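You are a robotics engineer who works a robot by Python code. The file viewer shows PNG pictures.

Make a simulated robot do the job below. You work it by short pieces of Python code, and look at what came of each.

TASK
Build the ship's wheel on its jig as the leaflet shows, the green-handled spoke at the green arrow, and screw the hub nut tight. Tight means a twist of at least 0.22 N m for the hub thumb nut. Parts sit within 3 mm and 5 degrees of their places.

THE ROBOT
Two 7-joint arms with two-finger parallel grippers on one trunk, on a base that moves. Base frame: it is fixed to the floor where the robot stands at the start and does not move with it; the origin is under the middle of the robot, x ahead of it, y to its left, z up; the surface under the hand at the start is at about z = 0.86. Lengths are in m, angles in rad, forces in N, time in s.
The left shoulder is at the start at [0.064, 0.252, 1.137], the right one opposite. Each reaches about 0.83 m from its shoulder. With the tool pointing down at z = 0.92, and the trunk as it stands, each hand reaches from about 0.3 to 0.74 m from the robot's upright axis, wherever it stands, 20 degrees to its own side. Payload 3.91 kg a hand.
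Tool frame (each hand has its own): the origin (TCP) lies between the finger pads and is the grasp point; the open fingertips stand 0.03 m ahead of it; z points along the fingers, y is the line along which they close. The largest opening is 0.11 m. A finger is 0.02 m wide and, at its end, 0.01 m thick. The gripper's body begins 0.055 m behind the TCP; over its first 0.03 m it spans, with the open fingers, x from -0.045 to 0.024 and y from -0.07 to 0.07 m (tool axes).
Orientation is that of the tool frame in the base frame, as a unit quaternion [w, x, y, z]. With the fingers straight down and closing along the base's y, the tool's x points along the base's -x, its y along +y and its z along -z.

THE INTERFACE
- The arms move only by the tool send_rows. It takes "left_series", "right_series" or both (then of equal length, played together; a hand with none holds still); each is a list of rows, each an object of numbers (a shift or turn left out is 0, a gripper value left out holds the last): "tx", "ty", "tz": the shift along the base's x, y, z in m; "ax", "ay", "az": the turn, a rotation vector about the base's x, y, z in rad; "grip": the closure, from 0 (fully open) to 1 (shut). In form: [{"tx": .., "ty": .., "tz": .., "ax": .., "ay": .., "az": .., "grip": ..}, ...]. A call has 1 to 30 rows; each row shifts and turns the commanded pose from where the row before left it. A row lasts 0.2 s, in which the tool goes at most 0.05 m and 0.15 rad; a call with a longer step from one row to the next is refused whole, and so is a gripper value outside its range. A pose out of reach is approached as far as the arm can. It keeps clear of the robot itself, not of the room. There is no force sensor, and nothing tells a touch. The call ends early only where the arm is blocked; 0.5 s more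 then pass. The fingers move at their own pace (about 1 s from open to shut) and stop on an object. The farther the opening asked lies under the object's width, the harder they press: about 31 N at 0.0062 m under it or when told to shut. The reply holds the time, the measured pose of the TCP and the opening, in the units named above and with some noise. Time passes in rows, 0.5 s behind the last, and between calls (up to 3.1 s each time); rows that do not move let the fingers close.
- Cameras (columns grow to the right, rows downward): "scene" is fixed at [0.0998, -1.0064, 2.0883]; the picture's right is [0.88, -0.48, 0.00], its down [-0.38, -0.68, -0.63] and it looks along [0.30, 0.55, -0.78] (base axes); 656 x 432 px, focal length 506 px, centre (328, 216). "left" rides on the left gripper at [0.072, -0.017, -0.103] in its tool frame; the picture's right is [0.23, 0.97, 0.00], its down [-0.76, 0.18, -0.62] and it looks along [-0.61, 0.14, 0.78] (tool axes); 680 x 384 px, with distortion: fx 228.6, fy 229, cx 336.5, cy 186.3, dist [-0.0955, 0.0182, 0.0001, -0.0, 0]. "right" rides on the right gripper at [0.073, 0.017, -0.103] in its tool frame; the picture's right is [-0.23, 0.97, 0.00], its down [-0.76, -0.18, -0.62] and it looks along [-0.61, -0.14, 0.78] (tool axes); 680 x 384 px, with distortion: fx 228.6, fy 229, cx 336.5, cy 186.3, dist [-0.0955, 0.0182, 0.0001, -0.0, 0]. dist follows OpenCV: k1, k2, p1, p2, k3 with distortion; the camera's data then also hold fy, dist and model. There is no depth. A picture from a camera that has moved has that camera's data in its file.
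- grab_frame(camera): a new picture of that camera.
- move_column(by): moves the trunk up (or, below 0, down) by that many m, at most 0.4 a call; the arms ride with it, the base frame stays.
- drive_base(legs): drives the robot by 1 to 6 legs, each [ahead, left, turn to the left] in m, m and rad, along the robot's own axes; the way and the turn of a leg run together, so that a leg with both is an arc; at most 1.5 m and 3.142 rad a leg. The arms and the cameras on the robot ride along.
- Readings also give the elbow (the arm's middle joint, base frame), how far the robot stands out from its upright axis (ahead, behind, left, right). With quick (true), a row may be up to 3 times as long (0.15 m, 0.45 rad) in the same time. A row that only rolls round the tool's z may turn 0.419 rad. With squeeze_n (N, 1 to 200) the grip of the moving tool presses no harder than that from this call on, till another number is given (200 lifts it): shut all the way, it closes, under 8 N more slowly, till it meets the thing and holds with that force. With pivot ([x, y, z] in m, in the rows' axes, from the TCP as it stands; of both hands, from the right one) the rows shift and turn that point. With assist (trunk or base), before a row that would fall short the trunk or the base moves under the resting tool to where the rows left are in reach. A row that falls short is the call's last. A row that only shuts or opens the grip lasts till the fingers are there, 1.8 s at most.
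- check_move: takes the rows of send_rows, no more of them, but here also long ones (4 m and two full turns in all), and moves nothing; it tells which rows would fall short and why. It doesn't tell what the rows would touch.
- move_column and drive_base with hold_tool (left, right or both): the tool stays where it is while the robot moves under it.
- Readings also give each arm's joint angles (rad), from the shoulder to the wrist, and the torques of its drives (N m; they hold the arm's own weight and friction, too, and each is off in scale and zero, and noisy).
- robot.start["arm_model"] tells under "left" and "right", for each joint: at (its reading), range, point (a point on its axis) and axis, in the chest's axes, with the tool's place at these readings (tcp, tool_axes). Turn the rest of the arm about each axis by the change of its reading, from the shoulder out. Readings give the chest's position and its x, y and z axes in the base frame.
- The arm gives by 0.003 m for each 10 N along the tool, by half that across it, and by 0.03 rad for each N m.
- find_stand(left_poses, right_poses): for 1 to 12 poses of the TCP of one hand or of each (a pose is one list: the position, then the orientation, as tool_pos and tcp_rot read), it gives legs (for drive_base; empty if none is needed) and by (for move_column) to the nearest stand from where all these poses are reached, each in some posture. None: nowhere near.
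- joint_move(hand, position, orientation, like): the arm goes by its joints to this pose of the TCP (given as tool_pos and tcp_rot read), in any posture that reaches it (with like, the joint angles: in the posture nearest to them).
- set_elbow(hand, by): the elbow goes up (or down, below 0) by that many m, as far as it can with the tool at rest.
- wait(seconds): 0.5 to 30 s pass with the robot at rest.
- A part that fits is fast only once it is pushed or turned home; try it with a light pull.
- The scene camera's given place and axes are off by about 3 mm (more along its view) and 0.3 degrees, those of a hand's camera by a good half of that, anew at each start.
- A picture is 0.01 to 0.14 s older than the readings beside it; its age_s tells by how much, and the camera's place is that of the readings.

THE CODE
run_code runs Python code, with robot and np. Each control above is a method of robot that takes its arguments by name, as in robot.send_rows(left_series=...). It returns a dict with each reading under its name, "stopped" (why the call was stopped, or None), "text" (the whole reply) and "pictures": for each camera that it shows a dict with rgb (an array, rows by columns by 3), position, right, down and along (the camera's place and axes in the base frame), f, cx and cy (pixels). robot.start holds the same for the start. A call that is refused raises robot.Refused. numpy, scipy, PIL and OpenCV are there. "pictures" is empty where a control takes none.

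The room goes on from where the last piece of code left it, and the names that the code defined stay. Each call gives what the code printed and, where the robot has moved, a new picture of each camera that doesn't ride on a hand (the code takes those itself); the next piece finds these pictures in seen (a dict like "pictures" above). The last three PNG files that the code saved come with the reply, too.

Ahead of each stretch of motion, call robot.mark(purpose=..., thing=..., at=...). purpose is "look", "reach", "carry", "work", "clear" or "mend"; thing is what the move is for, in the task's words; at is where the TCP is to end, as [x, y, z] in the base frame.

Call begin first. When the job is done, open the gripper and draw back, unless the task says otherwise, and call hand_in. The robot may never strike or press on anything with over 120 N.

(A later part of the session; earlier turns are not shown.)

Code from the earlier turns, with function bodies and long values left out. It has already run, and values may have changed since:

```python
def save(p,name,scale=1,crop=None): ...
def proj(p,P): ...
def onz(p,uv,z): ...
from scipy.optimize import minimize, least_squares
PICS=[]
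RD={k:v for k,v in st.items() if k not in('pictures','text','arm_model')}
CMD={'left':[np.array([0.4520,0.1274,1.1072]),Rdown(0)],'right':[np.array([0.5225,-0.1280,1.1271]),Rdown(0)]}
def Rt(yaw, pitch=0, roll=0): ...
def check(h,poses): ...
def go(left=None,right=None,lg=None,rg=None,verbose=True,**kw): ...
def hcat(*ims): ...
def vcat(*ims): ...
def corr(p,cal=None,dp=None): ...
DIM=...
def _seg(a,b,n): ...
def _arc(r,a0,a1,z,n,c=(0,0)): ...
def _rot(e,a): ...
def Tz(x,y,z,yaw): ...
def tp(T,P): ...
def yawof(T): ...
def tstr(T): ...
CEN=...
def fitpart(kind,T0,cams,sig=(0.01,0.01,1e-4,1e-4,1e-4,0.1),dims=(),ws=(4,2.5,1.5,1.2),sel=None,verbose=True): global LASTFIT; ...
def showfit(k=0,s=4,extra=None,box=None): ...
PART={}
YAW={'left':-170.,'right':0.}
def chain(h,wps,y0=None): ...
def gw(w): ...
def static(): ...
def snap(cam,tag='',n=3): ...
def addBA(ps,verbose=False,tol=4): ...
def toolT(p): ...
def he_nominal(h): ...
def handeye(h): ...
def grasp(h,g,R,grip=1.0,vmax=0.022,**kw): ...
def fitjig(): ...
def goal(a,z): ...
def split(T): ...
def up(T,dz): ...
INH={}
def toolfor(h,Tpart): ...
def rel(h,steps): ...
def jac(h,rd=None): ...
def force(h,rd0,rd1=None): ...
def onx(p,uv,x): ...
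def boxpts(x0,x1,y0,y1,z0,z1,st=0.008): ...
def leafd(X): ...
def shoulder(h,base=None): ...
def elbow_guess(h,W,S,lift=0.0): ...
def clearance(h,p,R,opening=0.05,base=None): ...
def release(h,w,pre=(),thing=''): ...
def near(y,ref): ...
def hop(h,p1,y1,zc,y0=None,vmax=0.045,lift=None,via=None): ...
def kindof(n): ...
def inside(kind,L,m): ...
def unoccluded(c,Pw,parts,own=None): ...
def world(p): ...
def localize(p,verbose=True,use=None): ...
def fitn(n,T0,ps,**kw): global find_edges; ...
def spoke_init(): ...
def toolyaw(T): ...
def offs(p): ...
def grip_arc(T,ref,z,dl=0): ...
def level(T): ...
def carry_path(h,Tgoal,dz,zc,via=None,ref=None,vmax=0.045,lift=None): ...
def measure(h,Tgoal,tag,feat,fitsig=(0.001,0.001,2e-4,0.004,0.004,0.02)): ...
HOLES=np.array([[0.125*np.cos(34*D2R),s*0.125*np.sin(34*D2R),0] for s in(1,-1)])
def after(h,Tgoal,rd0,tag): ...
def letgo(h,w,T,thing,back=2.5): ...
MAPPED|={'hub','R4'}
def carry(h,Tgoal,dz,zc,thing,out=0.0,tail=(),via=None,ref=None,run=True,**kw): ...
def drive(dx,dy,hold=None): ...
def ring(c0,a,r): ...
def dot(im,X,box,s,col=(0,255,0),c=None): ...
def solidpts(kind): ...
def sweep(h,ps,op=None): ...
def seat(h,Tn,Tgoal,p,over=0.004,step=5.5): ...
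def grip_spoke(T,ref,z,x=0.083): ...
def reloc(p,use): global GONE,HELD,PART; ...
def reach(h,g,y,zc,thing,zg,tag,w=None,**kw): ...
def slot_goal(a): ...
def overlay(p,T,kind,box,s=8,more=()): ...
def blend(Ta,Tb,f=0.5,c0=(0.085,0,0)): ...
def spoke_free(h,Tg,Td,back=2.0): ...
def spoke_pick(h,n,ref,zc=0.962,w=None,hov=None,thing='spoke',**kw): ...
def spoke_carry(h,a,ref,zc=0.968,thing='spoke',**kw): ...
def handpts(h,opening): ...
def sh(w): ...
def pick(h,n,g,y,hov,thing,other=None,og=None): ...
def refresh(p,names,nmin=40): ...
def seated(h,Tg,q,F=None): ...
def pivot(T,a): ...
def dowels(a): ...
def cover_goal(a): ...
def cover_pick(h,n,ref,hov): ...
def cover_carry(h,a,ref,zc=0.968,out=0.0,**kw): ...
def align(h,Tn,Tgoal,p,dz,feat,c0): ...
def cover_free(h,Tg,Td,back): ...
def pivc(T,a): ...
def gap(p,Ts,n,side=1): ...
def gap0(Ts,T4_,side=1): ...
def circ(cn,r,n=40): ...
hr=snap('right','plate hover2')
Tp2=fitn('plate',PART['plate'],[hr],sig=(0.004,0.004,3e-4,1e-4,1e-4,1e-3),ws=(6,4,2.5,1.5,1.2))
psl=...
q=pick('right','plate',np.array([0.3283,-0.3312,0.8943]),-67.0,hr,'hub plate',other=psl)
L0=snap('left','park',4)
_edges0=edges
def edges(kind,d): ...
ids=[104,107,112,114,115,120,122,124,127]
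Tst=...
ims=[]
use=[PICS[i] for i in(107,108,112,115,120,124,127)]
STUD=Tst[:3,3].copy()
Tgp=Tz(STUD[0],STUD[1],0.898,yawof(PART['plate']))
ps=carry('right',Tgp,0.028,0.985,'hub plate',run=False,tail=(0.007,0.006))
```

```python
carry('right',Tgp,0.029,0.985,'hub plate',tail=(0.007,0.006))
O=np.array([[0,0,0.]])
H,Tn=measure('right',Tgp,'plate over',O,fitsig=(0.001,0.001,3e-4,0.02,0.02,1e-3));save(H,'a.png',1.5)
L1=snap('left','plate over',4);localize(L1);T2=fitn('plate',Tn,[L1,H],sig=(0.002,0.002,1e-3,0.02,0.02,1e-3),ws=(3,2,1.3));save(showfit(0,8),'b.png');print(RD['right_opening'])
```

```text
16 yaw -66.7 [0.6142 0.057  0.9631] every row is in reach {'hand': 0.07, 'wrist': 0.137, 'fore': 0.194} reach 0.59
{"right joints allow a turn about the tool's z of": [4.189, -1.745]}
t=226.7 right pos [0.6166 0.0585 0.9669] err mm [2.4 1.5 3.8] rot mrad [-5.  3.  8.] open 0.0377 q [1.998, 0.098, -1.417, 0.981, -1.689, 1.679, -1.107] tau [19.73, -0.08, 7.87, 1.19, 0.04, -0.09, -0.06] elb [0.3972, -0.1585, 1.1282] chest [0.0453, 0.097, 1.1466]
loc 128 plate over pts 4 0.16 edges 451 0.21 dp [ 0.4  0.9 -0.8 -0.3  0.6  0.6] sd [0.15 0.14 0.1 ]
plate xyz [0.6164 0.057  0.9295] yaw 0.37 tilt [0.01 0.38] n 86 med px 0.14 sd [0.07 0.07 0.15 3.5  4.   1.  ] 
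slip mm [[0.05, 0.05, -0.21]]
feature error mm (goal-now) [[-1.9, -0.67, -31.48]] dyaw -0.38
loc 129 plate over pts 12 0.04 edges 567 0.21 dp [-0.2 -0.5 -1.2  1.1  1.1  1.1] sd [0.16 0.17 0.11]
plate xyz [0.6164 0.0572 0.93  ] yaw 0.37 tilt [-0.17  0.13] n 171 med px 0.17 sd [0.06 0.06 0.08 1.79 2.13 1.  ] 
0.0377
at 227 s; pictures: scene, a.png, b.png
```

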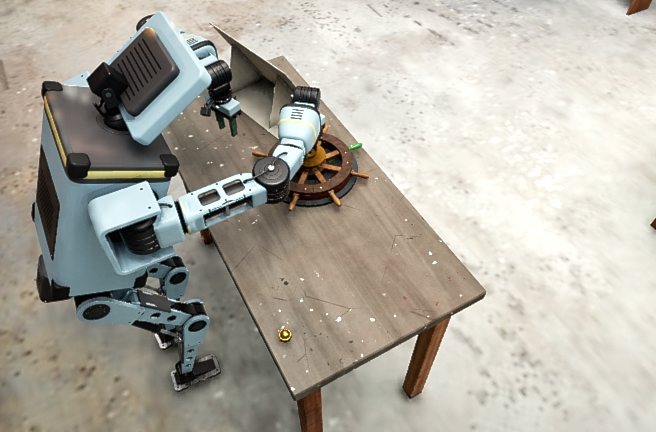

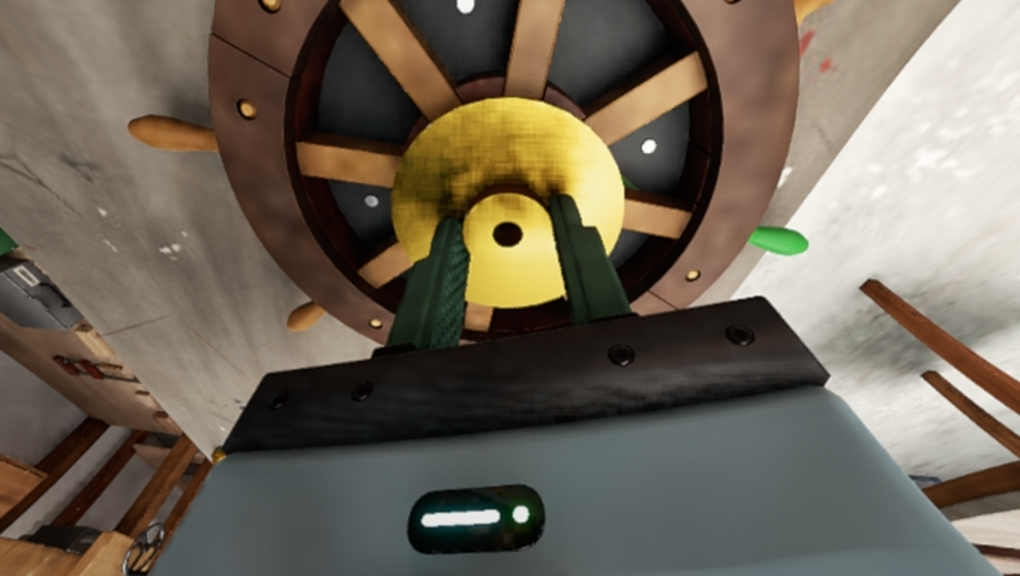

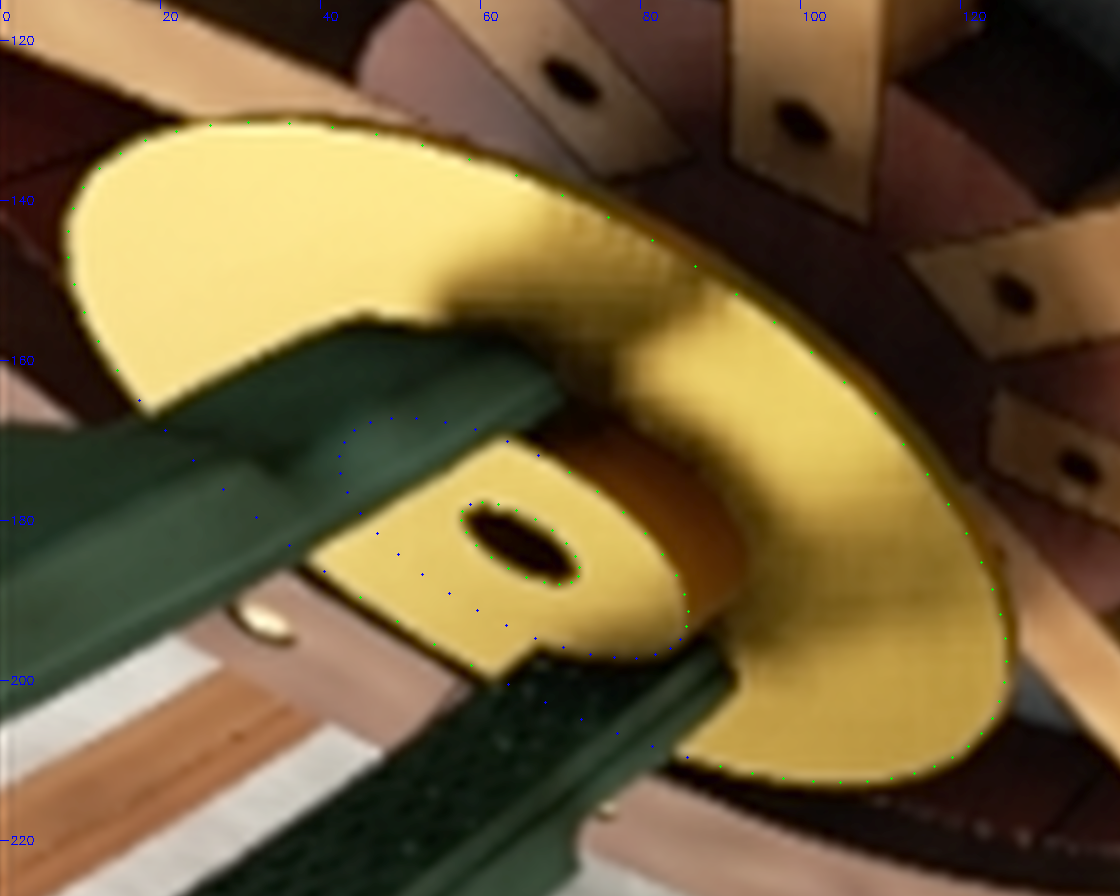

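```python
go(right=rel('right',[(-1.9,-0.7,-2.5),(0,0,-3.5)]))
def both(Tn,tag):
    H=snap('right',tag,4);localize(H);L=snap('left',tag,4);localize(L)
    T=fitn('plate',toolT(H)@INH['right'],[L,H],sig=(0.002,0.002,1e-3,0.02,0.02,1e-3),ws=(3,2,1.3));print('plate-stud mm',((T[:3,3]-[STUD[0],STUD[1],0.898])*1000).round(2),'tool',tstr(toolT(H)));return H,L,T
H,L1,Tn=both(Tn,'plate aligned')
```

```text
{"right joints allow a turn about the tool's z of": [4.189, -1.92]}
t=227.4 right pos [0.6137 0.0579 0.9585] err mm [1.4 1.6 1.4] rot mrad [-5.  3.  8.] open 0.0377 q [1.988, 0.105, -1.421, 0.997, -1.695, 1.67, -1.098] tau [19.92, 0.45, 8.49, 2.12, 0.02, -0.09, 0.03] elb [0.3972, -0.1627, 1.1235] chest [0.0454, 0.097, 1.1466]
loc 130 plate aligned pts 4 0.15 edges 438 0.21 dp [-0.3  0.6 -0.9 -0.1  0.7 -0.9] sd [0.15 0.14 0.1 ]
loc 131 plate aligned pts 12 0.05 edges 514 0.22 dp [-0.3 -0.5 -1.1  1.1  0.8  1.1] sd [0.15 0.17 0.11]
plate xyz [0.6146 0.0572 0.9235] yaw 0.42 tilt [-0.18  0.08] n 170 med px 0.18 sd [0.06 0.06 0.09 1.91 2.5  1.  ] 
plate-stud mm [ 0.11  0.87 25.54] tool xyz [0.6142 0.0576 0.9589] yaw 113.73 tilt [-0.16 -0.39]
at 227 s; pictures: scene
```

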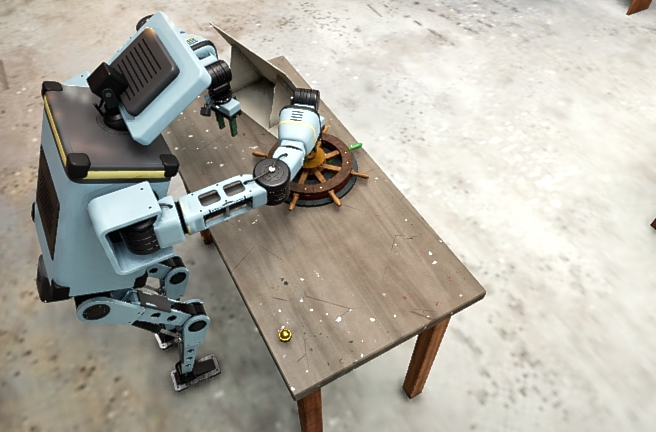

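```python
rd0=RD
go(right=rel('right',[(0,-1.0,-0.7),(0,0,-3.5),(0,0,-4.5)]));f=force('right',rd0);print(f.round(2));ez=RD['right_tool_pos'][2]-CMD['right'][0][2]
if f[2]>-5 and ez<0.003:
    go(right=rel('right',[(0,0,-7),(0,0,-7),(0,0,-5.5)]));print(force('right',rd0).round(2))
H,L1,Tn=both(Tn,'plate down');save(H,'a.png',1.5)
```

```text
{"right joints allow a turn about the tool's z of": [4.189, -1.92]}
t=228.3 right pos [0.6132 0.0556 0.9503] err mm [0.9 0.3 1.9] rot mrad [-5.  3.  8.] open 0.0377 q [1.974, 0.11, -1.428, 1.002, -1.7, 1.658, -1.098] tau [19.99, 0.73, 8.27, 2.61, -0.07, -0.07, 0.08] elb [0.3976, -0.158, 1.1218] chest [0.0454, 0.0971, 1.1466]
[-4.56 -2.15 -0.18  0.33 -0.92 -0.04]
{"right joints allow a turn about the tool's z of": [4.189, -1.745]}
t=229.2 right pos [0.6145 0.055  0.9331] err mm [ 2.2 -0.3  4.2] rot mrad [-5.  3.  8.] open 0.0377 q [1.95, 0.106, -1.438, 0.991, -1.712, 1.632, -1.107] tau [16.38, -0.25, 6.04, 1.41, -0.03, -0.24, -0.04] elb [0.3979, -0.1595, 1.1114] chest [0.0455, 0.0962, 1.1454]
[ 5.88  3.74 -7.49 -0.66  0.98  0.07]
loc 132 plate down pts 4 0.17 edges 404 0.19 dp [-0.2 -0.5 -1.8 -1.6  1.8 -0.5] sd [0.12 0.11 0.08]
loc 133 plate down pts 12 0.04 edges 412 0.24 dp [-0.  -0.5 -1.4  1.2  1.1  1.1] sd [0.15 0.17 0.11]
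plate xyz [0.6152 0.0555 0.8981] yaw 0.44 tilt [-0.16  0.11] n 130 med px 0.15 sd [0.07 0.06 0.11 2.62 2.68 1.  ] 
plate-stud mm [ 0.71 -0.85  0.1 ] tool xyz [0.6148 0.056  0.9335] yaw 113.75 tilt [-0.17 -0.36]
at 229 s; pictures: scene, a.png
```

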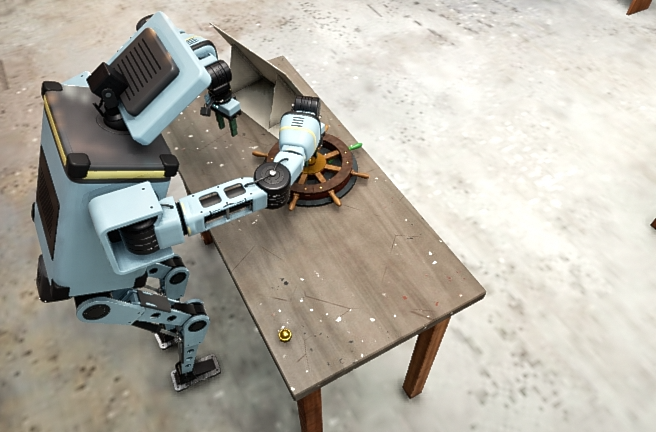

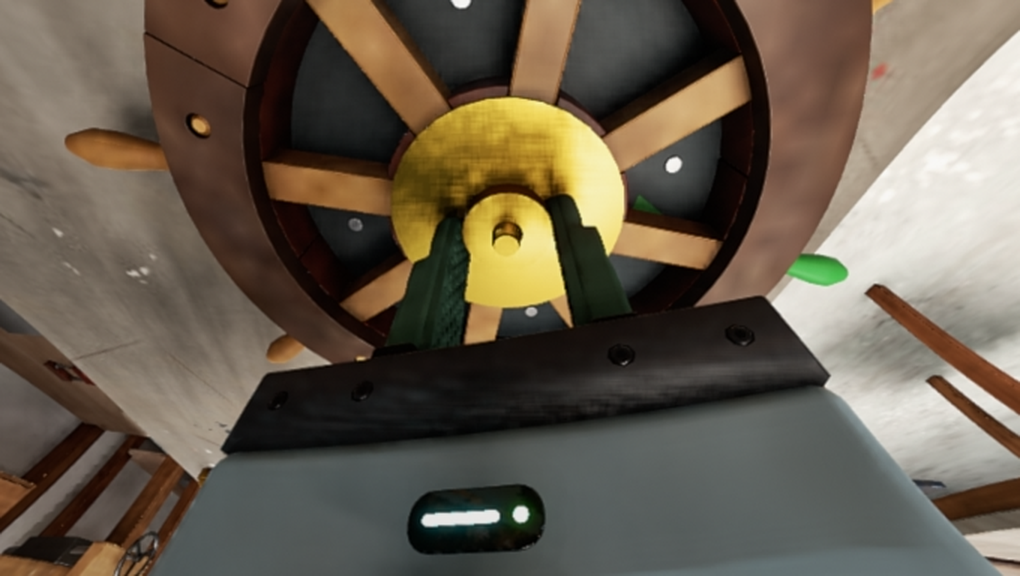

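```python
p=letgo('right',0.052,level(Tn),'hub plate',back=3)
L1=snap('left','plate free',4);localize(L1)
PART['plate']=fitn('plate',level(Tn),[p,L1],sig=(0.002,0.002,1e-3,1e-3,1e-3,1e-3),ws=(3,2,1.3),dims=('h','t'));MAPPED.add('plate')
Tst2=fitpart('stud',Tst,[corr(p),corr(L1)],sig=(0.002,0.002,0.0002,1e-4,1e-4,1e-4),ws=(3,2,1.5))
a_=showfit(0,10,box=(310,130,370,185));b_=showfit(1,10,box=(60,140,120,195))
DIM['nut']={'a':0.017,'h':0.013};CEN['nut']=[0,0,0.013]
ims=[]
for i in(69,70,74,75):
    c_=corr(PICS[i]);u=proj(c_,np.array([[0.278,-0.4444,0.87]]))[0].round().astype(int)
    ims.append(overlay(PICS[i],Tz(0.278,-0.4444,0.86,0),'nut',(u[0]-32,u[1]-28,u[0]+32,u[1]+28),10))
save(hcat(a_,b_),'a.png');save(vcat(hcat(*ims[:2]),hcat(*ims[2:])),'b.png')
```

```text
{"right joints allow a turn about the tool's z of": [4.189, -1.745]}
t=229.9 right pos [0.6166 0.0555 0.9336] err mm [4.3 0.2 1.7] rot mrad [-5.  3.  8.] open 0.0514 q [1.951, 0.103, -1.438, 0.986, -1.712, 1.63, -1.108] tau [18.48, -0.17, 7.29, 1.63, 0.04, -0.03, 0.0] elb [0.3971, -0.1587, 1.1097] chest [0.0459, 0.0963, 1.1452]
loc 134 plate free pts 5 0.08 edges 400 0.19 dp [-0.6  1.  -0.  -1.   1.3 -0.7] sd [0.11 0.11 0.07]
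loc 135 plate free pts 12 0.06 edges 446 0.22 dp [-0.1 -0.4 -1.2  1.2  1.3  1.2] sd [0.15 0.16 0.11]
plate xyz [0.6153 0.0556 0.898 ] yaw 0.44 tilt [-0.01  0.01] n 132 med px 0.14 sd [0.06 0.06 0.82 0.94 0.95 1.  ] {'h': np.float64(0.01248), 't': np.float64(0.00274)}
stud xyz [0.6145 0.0562 0.921 ] yaw -0.00 tilt [-0.  0.] n 21 med px 0.11 sd [0.17 0.17 0.16 0.1  0.1  0.1 ]
at 230 s; pictures: scene, a.png, b.png
```

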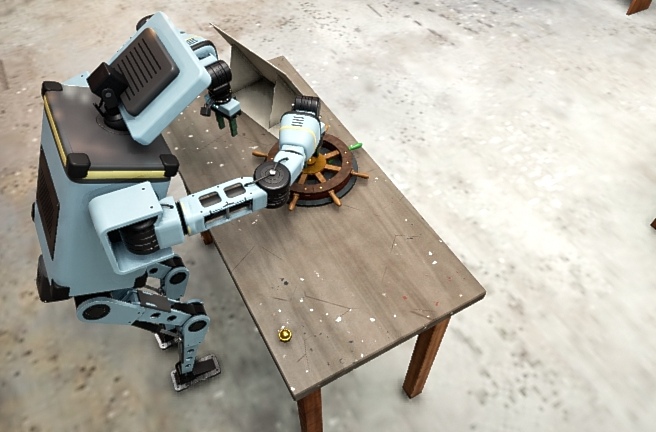

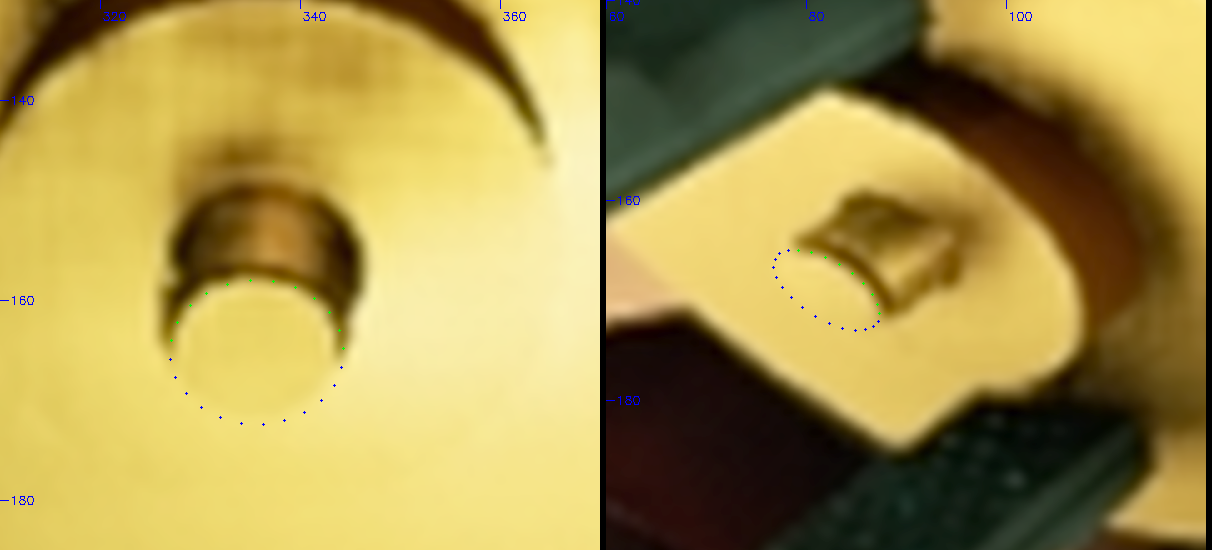

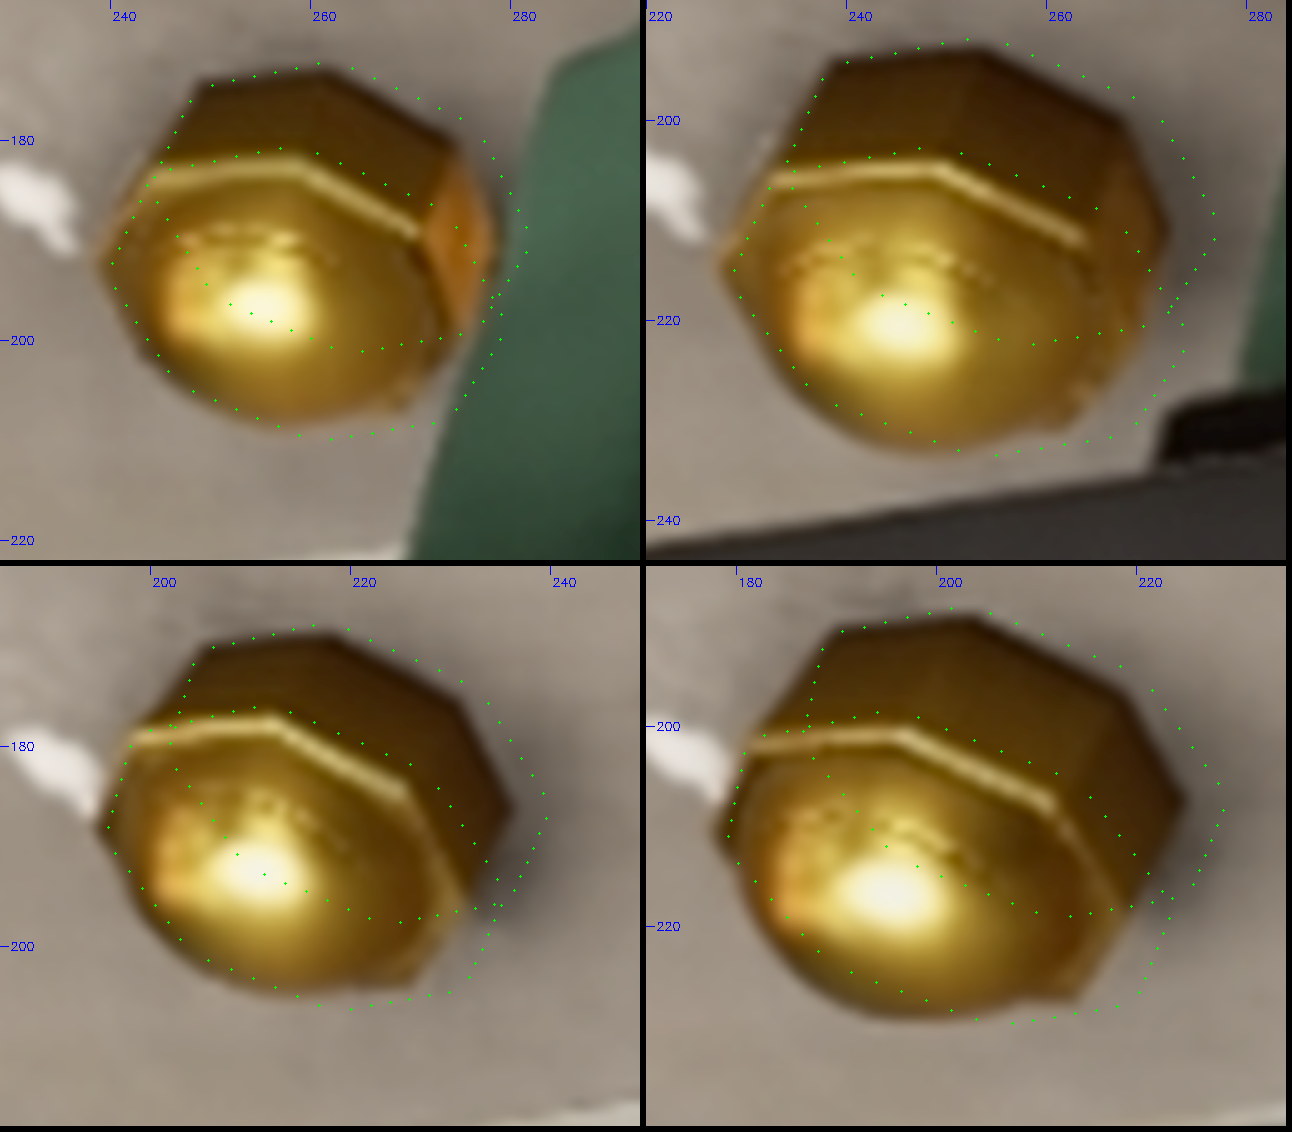

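```python
CO={69:([(248.9,174.0),(261.8,173.0),(274.0,180.0),(278.7,191)],[(244,184),(258.7,182.6),(270.8,189.3),(274.2,199.5)]),
70:([(238.6,194.3),(253.6,192.7),(267.4,199.9),(272.4,211)],[(232.9,206.1),(249.4,204.8),(263.7,211.8)]),
74:([(205.2,170.2),(218,168.8),(230.9,175.4),(236.3,186.6)],[(198.7,179.2),(212.4,177.8),(225.3,184.6)])}
for i,(b,t) in CO.items(): print(i,np.array([onz(corr(PICS[i]),np.array(u),0.8605) for u in b])[:,:2].round(4).tolist())
def nutres(x,sgn):
    r=[]
    for i,(b,t) in CO.items():
        c_=corr(PICS[i])
        for L,z,R_ in((b,0.8605,x[3]),(t,0.86+x[4],x[3]-0.0004)):
            a=x[2]+sgn*np.arange(len(L))*np.pi/4;r.append((proj(c_,np.c_[x[0]+R_*np.cos(a),x[1]+R_*np.sin(a),np.full(len(L),z)])-np.array(L)).ravel())
    return np.concatenate(r)
best=min((least_squares(nutres,[0.278,-0.444,a0,0.017,0.013],args=(sg,),x_scale=[1e-3,1e-3,0.1,1e-3,1e-3]) for sg in(1,-1) for a0 in np.arange(0,6.3,0.8)),key=lambda o:o.cost)
x=best.x;print(x,np.degrees(x[2])%45,np.abs(best.fun).mean(),'across flats',2*x[3]*np.cos(np.pi/8))
```

```text
69 [[0.2958, -0.4381], [0.2941, -0.4504], [0.2841, -0.4583], [0.2705, -0.4575]]
70 [[0.2952, -0.4378], [0.2939, -0.4506], [0.2843, -0.4581], [0.2716, -0.457]]
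74 [[0.2952, -0.438], [0.2937, -0.4508], [0.2843, -0.4589], [0.2712, -0.4574]]
[ 0.2793 -0.4425  6.5665  0.0167  0.0136] 16.234374522439566 0.25539685066667706 across flats 0.030809808957372693
at 230 s; pictures: none, as the robot has not moved
```

```python
DIM['nut']={'a':0.0154,'h':0.0136};NUT0=Tz(0.2793,-0.4425,0.86,-6.3)
hn=reach('right',np.array([0.2793-0.002,-0.4425-0.001,0.926]),-51.3,0.98,'hub nut',0.893,'nut hover',w=0.044)
print(offs(hn));c_=corr(hn);u=proj(c_,np.array([[0.2793,-0.4425,0.87]]))[0].round().astype(int)
save(overlay(hn,NUT0,'nut',(u[0]-45,u[1]-40,u[0]+45,u[1]+40),10),'a.png');save(hn,'b.png',1.5)
```

```text
16 every row is in reach [(0, 6.0, ['plate'])] {'hand': 0.079, 'wrist': 0.142, 'fore': 0.2}
{"right joints allow a turn about the tool's z of": [4.887, -0.873]}
t=233.7 right pos [ 0.2792 -0.4423  0.9292] err mm [1.9 1.2 3.2] rot mrad [-7.  3.  7.] open 0.0433 q [1.834, 1.937, -1.496, 2.149, -1.578, 1.443, -2.035] tau [1.96, 2.39, 8.82, 0.61, -0.03, 0.0, 0.08] elb [-0.0257, -0.4763, 1.1603] chest [0.0448, 0.0975, 1.1487]
loc 136 nut hover pts 2 0.07 edges 0 0.00 dp [ 0.3 -0.2 -0.  -0.2 -0.4  0.7] sd [0.43 0.31 0.45]
(array([0.0022, 0.0006, 0.0033]), array([-0.0097,  0.0035,  0.0061]))
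at 234 s; pictures: scene, a.png, b.png
```

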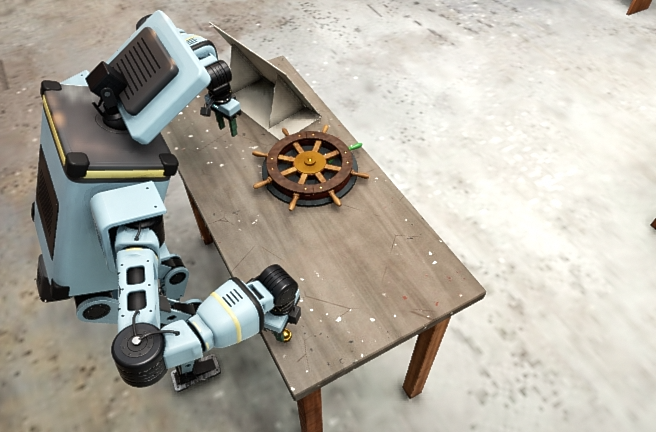

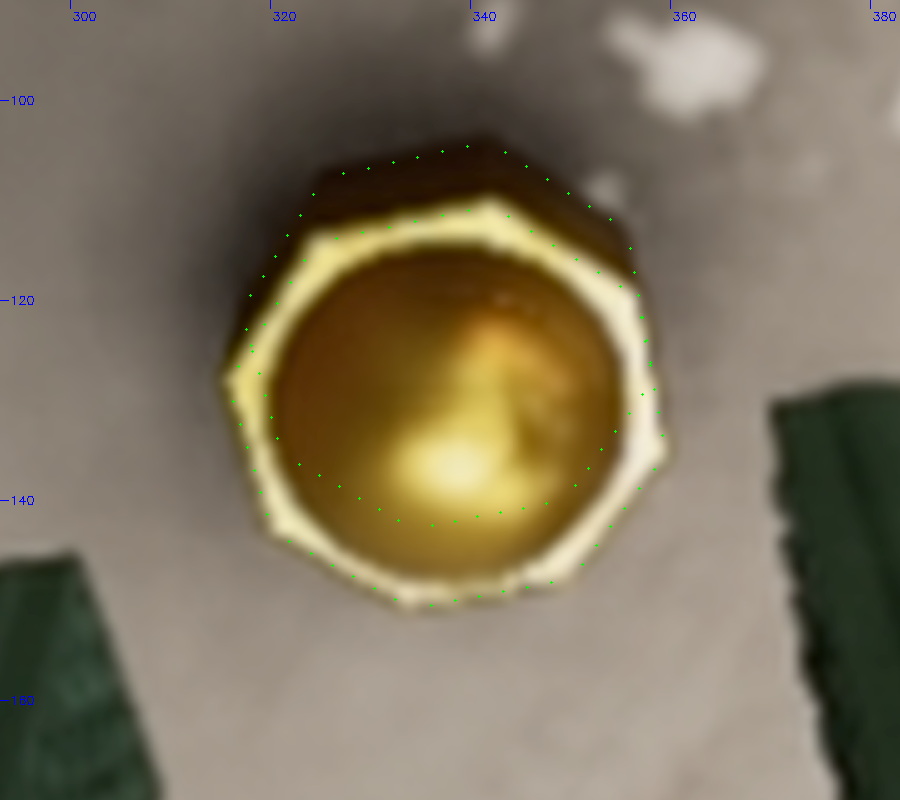

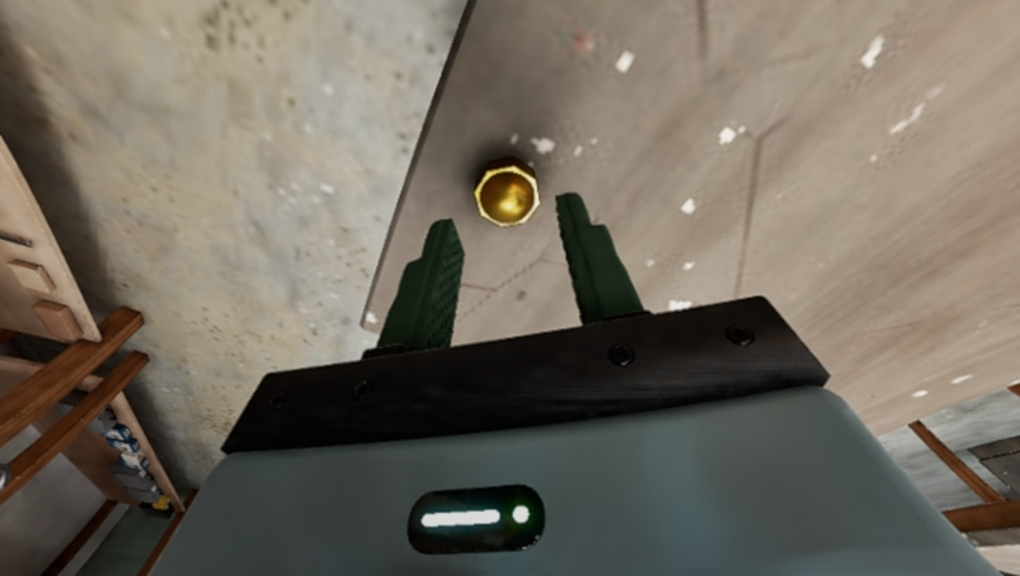

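```python
topsel=lambda P:P[:,2]>0.005
Tnut=fitpart('nut',NUT0,[corr(hn)],sig=(0.002,0.002,1e-4,1e-4,1e-4,0.05),dims=('a',),sel=topsel,ws=(1.5,1.2))
d_,e_=offs(hn);gn=np.r_[Tnut[:2,3],0.893]-d_*[1,1,0.6]+np.r_[0.1e-3,0.25e-3,0];yn=yawof(Tnut)-45-np.degrees(e_[2]);print(gn,yn)
robot.mark(purpose='reach',thing='hub nut',at=[float(Tnut[0,3]),float(Tnut[1,3]),0.893])
grasp('right',gn,Rt(yn));YAW['right']=yn
q=snap('right','nut held',4);localize(q)
Tnut2=fitpart('nut',Tnut,[corr(q)],sig=(0.002,0.002,2e-4,1e-3,1e-3,0.05),sel=topsel,ws=(3,2,1.2));save(showfit(0,10),'a.png')
GN=np.linalg.inv(toolT(q))@Tnut2;print(tstr(GN),tstr(toolT(q)))
```

```text
nut xyz [ 0.2791 -0.4423  0.86  ] yaw -6.76 tilt [0. 0.] n 48 med px 0.12 sd [ 0.08  0.1   0.1   0.1   0.1  16.36] {'a': np.float64(0.01533)}
[ 0.2771 -0.4426  0.891 ] -52.10965365743696
{"right joints allow a turn about the tool's z of": [4.887, -0.873]}
t=235.1 right pos [ 0.2805 -0.4398  0.8924] err mm [3.4 2.8 1.4] rot mrad [-7.  4. 12.] open 0.0309 q [1.78, 1.911, -1.573, 2.136, -1.635, 1.326, -2.007] tau [1.99, 2.82, 8.22, 0.51, -0.05, -0.03, 0.04] elb [-0.015, -0.4786, 1.1602] chest [0.0448, 0.0975, 1.1487]
loc 137 nut held pts 0 0.00 edges 0 0.00 dp [0. 0. 0. 0. 0. 0.] sd [0.7 0.7 0.7]
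nut xyz [ 0.2794 -0.4423  0.86  ] yaw -6.33 tilt [ 0. -0.] n 26 med px 0.14 sd [ 0.13  0.14  0.2   1.    1.   21.87] 
xyz [ 0.0007 -0.0022  0.032 ] yaw 134.86 tilt [-0.27 -0.52] xyz [ 0.2817 -0.4412  0.892 ] yaw 128.54 tilt [-0.24 -0.53]
at 235 s; pictures: scene, a.png
```

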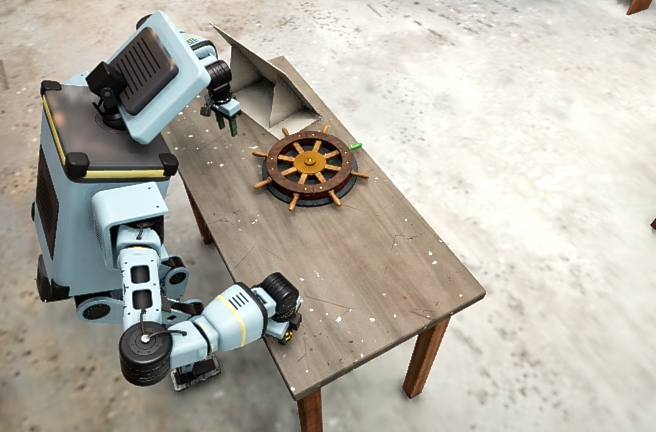

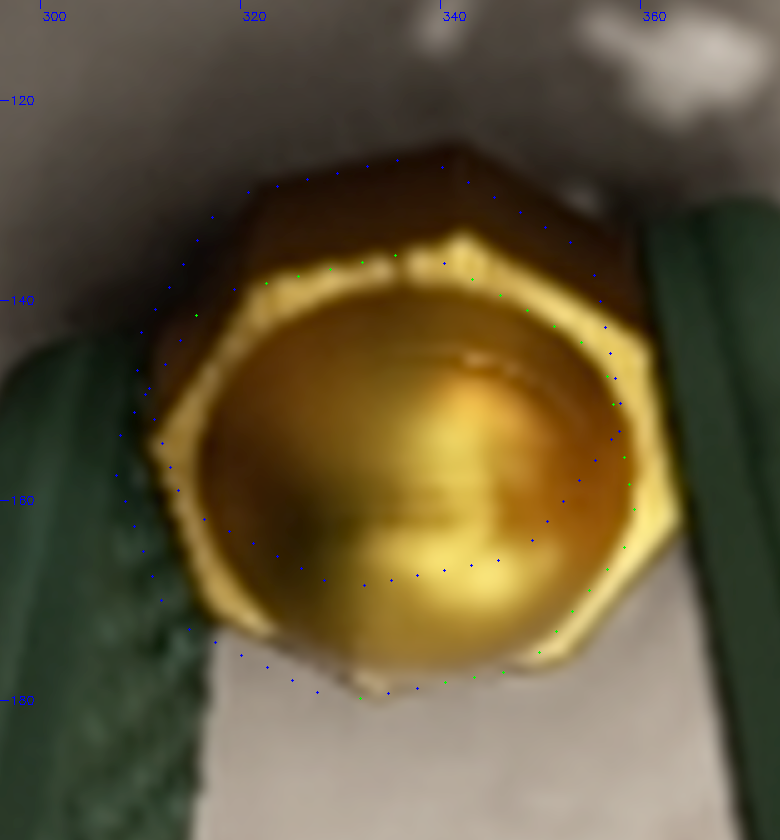

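```python
T0=Tnut2.copy();T0[:3,3]=tp(toolT(q),[0.0008,0.0,0.032])
Tnut2=fitpart('nut',T0,[corr(q)],sig=(0.002,0.002,2e-4,1e-3,1e-3,0.05),sel=topsel,ws=(1.6,1.3,1.2));save(showfit(0,10),'a.png')
GN=np.linalg.inv(toolT(q))@Tnut2;print(tstr(GN))
y0n=26.0
pn=np.r_[STUD[:2]-[0.002,0.001],0.921+0.032+0.006]
ps=hop('right',pn+[0,0,0.011],y0n,0.985);ps+= [(pn+[0,0,0.005],Rt(y0n)),(pn,Rt(y0n))]
print(len(ps),check('right',ps),sweep('right',ps));print([ (a_.round(3).tolist()) for a_,b_ in ps])
print([clearance('right',pn-[0,0,0.018],Rt(y))['hand'] for y in range(26,-310,-24)])
# distance to the parked left hand
XL=handpts('left',0.046)@CMD['left'][1].as_matrix().T+CMD['left'][0]
from scipy.spatial import cKDTree
KL=cKDTree(XL);print([round(float(KL.query(handpts('right',0.046)@Rt(y).as_matrix().T+pn-[0,0,0.018])[0].min()),3) for y in range(26,-310,-24)])
```

```text
nut xyz [ 0.2816 -0.4406  0.86  ] yaw -6.88 tilt [0. 0.] n 29 med px 0.25 sd [ 0.15  0.13  0.2   1.    1.   23.72] 
xyz [0.0007 0.0006 0.032 ] yaw 135.42 tilt [-0.27 -0.52]
19 every row is in reach []
[[0.278, -0.442, 0.915], [0.281, -0.437, 0.958], [0.298, -0.412, 0.974], [0.322, -0.376, 0.981], [0.346, -0.34, 0.984], [0.371, -0.304, 0.985], [0.395, -0.268, 0.985], [0.419, -0.232, 0.985], [0.444, -0.195, 0.985], [0.468, -0.159, 0.985], [0.492, -0.123, 0.985], [0.517, -0.087, 0.985], [0.541, -0.051, 0.985], [0.565, -0.015, 0.984], [0.589, 0.021, 0.981], [0.606, 0.046, 0.977], [0.612, 0.055, 0.97], [0.612, 0.055, 0.964], [0.612, 0.055, 0.959]]
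[0.122, 0.133, 0.132, 0.109, 0.078, 0.08, 0.092, 0.129, 0.128, 0.137, 0.125, 0.123, 0.137, 0.145]
[0.147, 0.122, 0.093, 0.096, 0.109, 0.145, 0.143, 0.152, 0.139, 0.137, 0.153, 0.16, 0.142, 0.136]
at 235 s; pictures: scene, a.png
```

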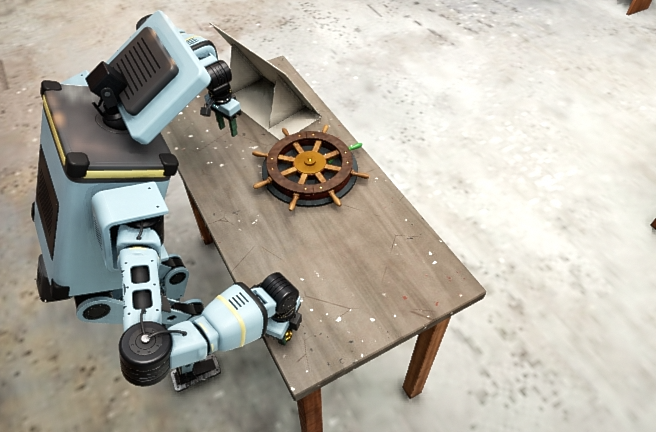

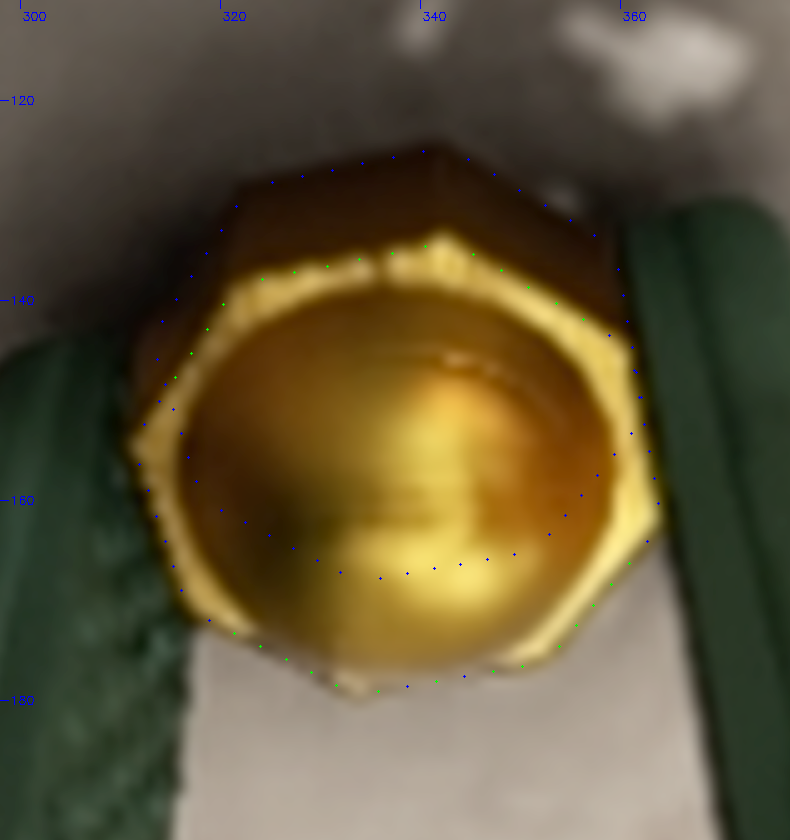

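```python
UVc=np.array([(322.0,139.0),(342.4,133.2),(361.2,144.5),(364.2,162.0),(352.5,176.0),(333.8,180.0),(316.7,171.5),(310.9,154.0)])
Xc=np.array([onz(corr(q),u,0.8736) for u in UVc]);print('corner mean in tool',tp(np.linalg.inv(toolT(q)),Xc.mean(0))*1000,np.linalg.norm(Xc-Xc.mean(0),axis=1).mean())
GN[:3,3]=tp(np.linalg.inv(toolT(q)),Xc.mean(0)-[0,0,0.0136]);print(tstr(GN))
robot.mark(purpose='carry',thing='hub nut',at=[float(STUD[0]),float(STUD[1]),0.951])
go(right=ps);YAW['right']=y0n
def nutlook(tag,T0=None,show=True):
    H=snap('right',tag,4);localize(H);L=snap('left',tag,4);localize(L)
    T=toolT(H)@GN if T0 is None else T0
    print('nut by hand, minus stud xy / bottom z',((T[:2,3]-STUD[:2])*1000).round(2),T[2,3].round(4),'tool',tstr(toolT(H)))
    if show:
        u=proj(corr(L),np.array([[STUD[0],STUD[1],0.928]]))[0].round().astype(int)
        save(hcat(overlay(H,T,'nut',(300,110,375,190),9),overlay(L,T,'nut',(u[0]-35,u[1]-32,u[0]+35,u[1]+28),12)),'nut.png')
    return H,L,T
H,L1,Tn=nutlook('nut over');save(H,'a.png',1.5)
```

```text
corner mean in tool [ 0.6255  0.4294 18.4145] 0.01678571911047062
xyz [0.0007 0.0006 0.032 ] yaw 135.42 tilt [-0.27 -0.52]
{"right joints allow a turn about the tool's z of": [5.76, -0.175]}
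t=239.2 right pos [0.6143 0.0574 0.9604] err mm [1.8 2.  1.4] rot mrad [-3. -5.  9.] open 0.0309 q [1.995, 0.112, -1.428, 1.009, -1.689, 1.663, -2.712] tau [19.29, 0.28, 8.13, 1.87, -0.02, -0.1, -0.02] elb [0.397, -0.1607, 1.1253] chest [0.0462, 0.096, 1.1457]
loc 138 nut over pts 4 0.21 edges 567 0.23 dp [-1.5  1.7 -0.3  2.6  1.3  0.2] sd [0.14 0.14 0.09]
loc 139 nut over pts 12 0.06 edges 510 0.21 dp [-0.3 -0.5 -1.1  1.1  1.   0.9] sd [0.15 0.16 0.11]
nut by hand, minus stud xy / bottom z [-0.79  0.78] 0.9288 tool xyz [0.6144 0.057  0.9608] yaw -153.40 tilt [ 0.28 -0.06]
at 239 s; pictures: scene, nut.png, a.png
```

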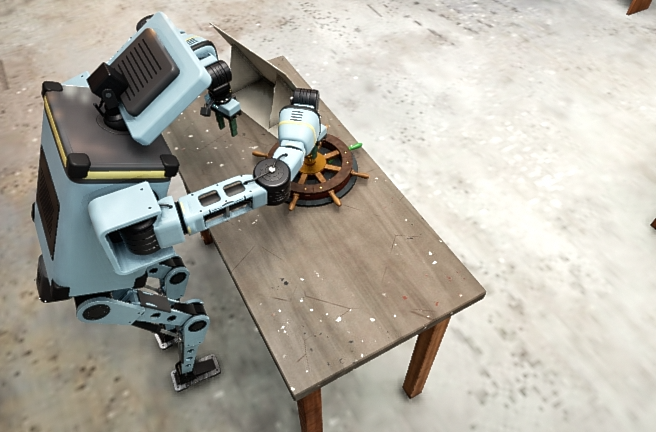

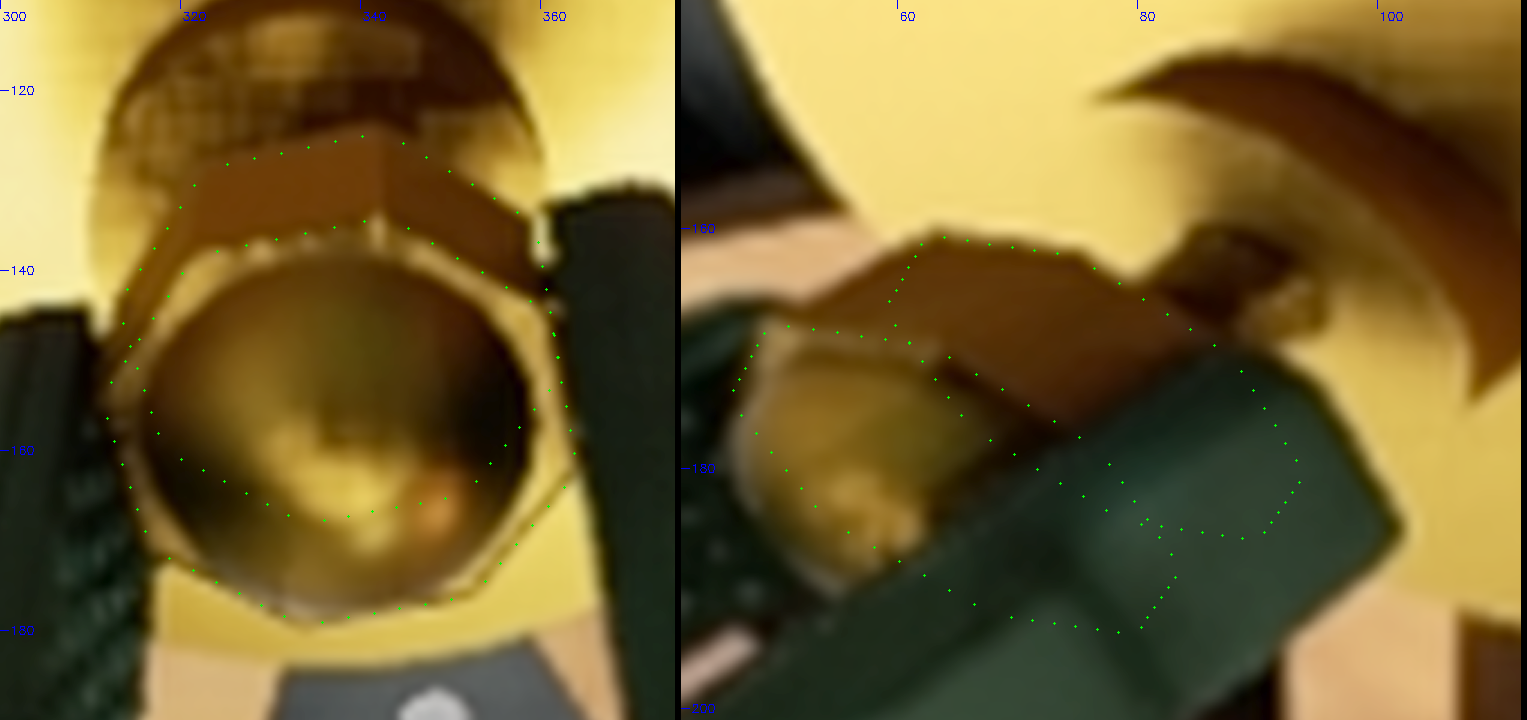

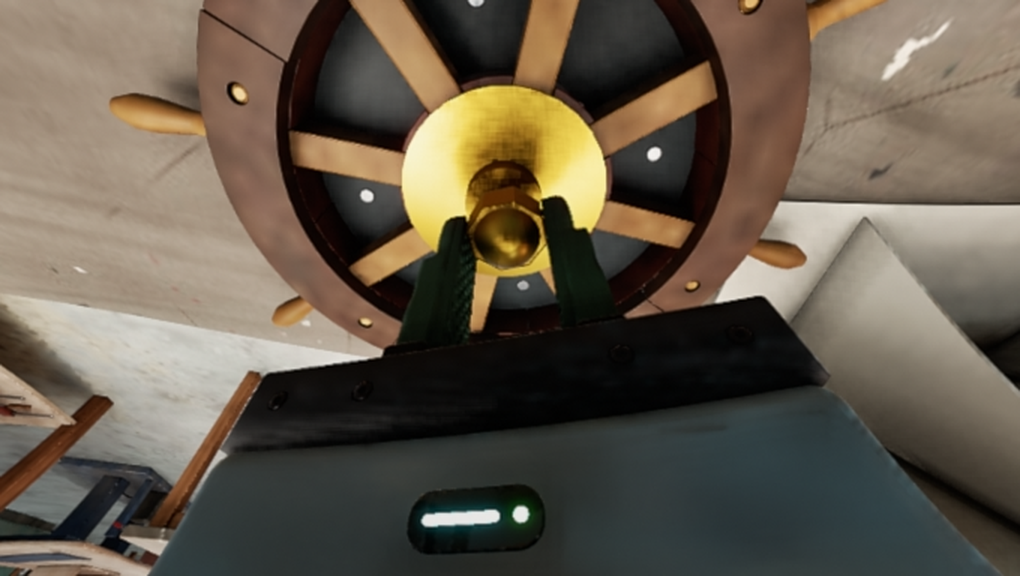

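```python
go(right=rel('right',[(0.7,-1.2,-2.5),(0,0,-3)]))
H,L1,Tn=nutlook('nut aligned')
def avgrd(n=8):
    rs=[robot.grab_frame(camera='scene') for _ in range(n)]
    out={k:v for k,v in rs[-1].items() if k not in('pictures','text')}
    for k in('right_joint torques','right_tool_pos','right_joint angles'):
        if k in rs[0]: A=np.array([r[k] for r in rs]);out[k]=A.mean(0);out[k+' sd']=A.std(0)
    return out
r_=avgrd();print({k:v for k,v in r_.items() if 'right' in k or k=='time'})
```

```text
{"right joints allow a turn about the tool's z of": [5.76, -0.175]}
t=239.9 right pos [0.6145 0.055  0.9551] err mm [1.3 0.8 1.6] rot mrad [-3. -5.  9.] open 0.0309 q [1.986, 0.115, -1.431, 1.011, -1.693, 1.655, -2.714] tau [19.07, -0.06, 7.83, 1.47, -0.05, -0.09, 0.05] elb [0.399, -0.1616, 1.1217] chest [0.0462, 0.0961, 1.1457]
loc 140 nut aligned pts 4 0.21 edges 547 0.24 dp [ 0.1 -0.3  0.3  2.   0.3 -0.1] sd [0.14 0.13 0.09]
loc 141 nut aligned pts 12 0.05 edges 504 0.20 dp [-0.2 -0.5 -1.2  1.2  0.9  1.1] sd [0.15 0.16 0.11]
nut by hand, minus stud xy / bottom z [-0.24 -0.88] 0.9237 tool xyz [0.615  0.0553 0.9557] yaw -153.45 tilt [ 0.24 -0.09]
{}
at 240 s; pictures: scene, nut.png
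```

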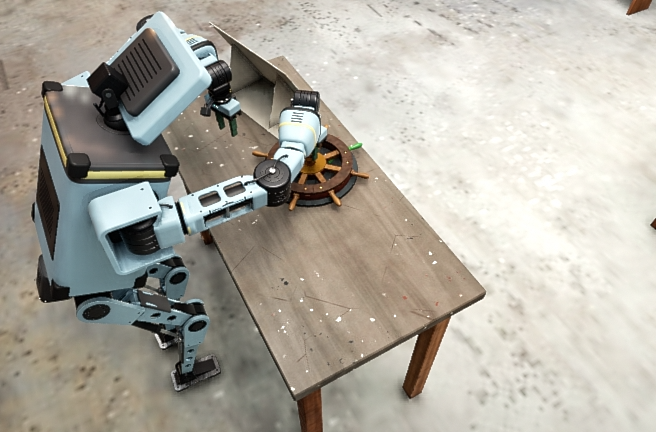

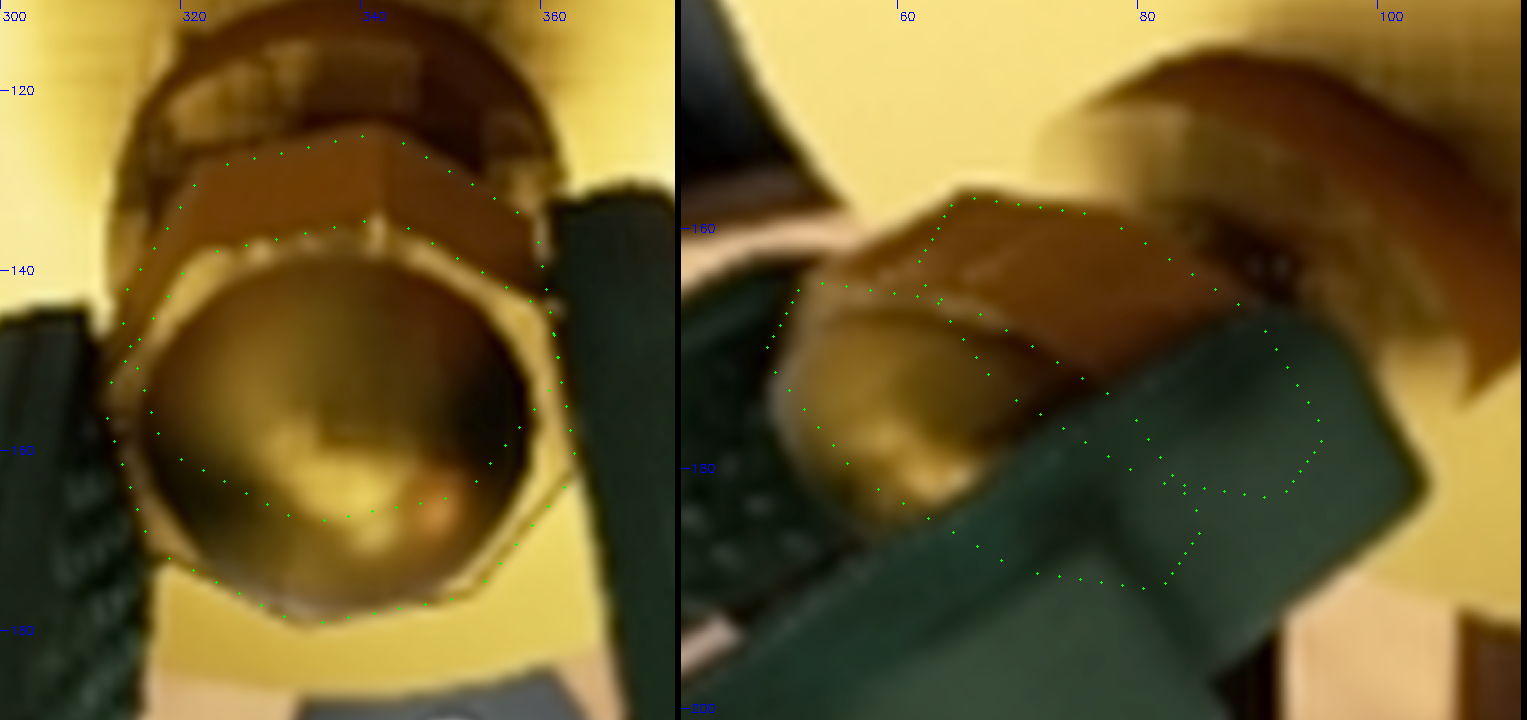

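```python
rdn=RD
go(right=rel('right',[(0.2,0.7,-1.2),(0,0,-2.5),(0,0,-2.8)]));print(force('right',rdn).round(2))
H,L1,Tn=nutlook('nut on')
```

```text
{"right joints allow a turn about the tool's z of": [5.76, -0.175]}
t=240.7 right pos [0.6146 0.0572 0.9506] err mm [1.2 2.3 3.6] rot mrad [-4. -7.  9.] open 0.0309 q [1.979, 0.11, -1.435, 1.005, -1.698, 1.648, -2.714] tau [15.99, 0.02, 6.71, 1.91, 0.25, -0.09, -0.04] elb [0.3984, -0.1631, 1.1218] chest [0.0451, 0.0956, 1.1454]
[-4.52 -1.99 -5.09  0.56 -0.64  0.1 ]
loc 142 nut on pts 4 0.11 edges 528 0.24 dp [0.1 1.1 0.1 2.4 1.5 1.1] sd [0.13 0.13 0.08]
loc 143 nut on pts 12 0.04 edges 494 0.22 dp [-0.  -0.5 -1.3  1.1  1.   1.2] sd [0.15 0.16 0.11]
nut by hand, minus stud xy / bottom z [-0.34  0.07] 0.9184 tool xyz [0.6148 0.0563 0.9505] yaw -153.40 tilt [ 0.26 -0.08]
at 241 s; pictures: scene, nut.png
```

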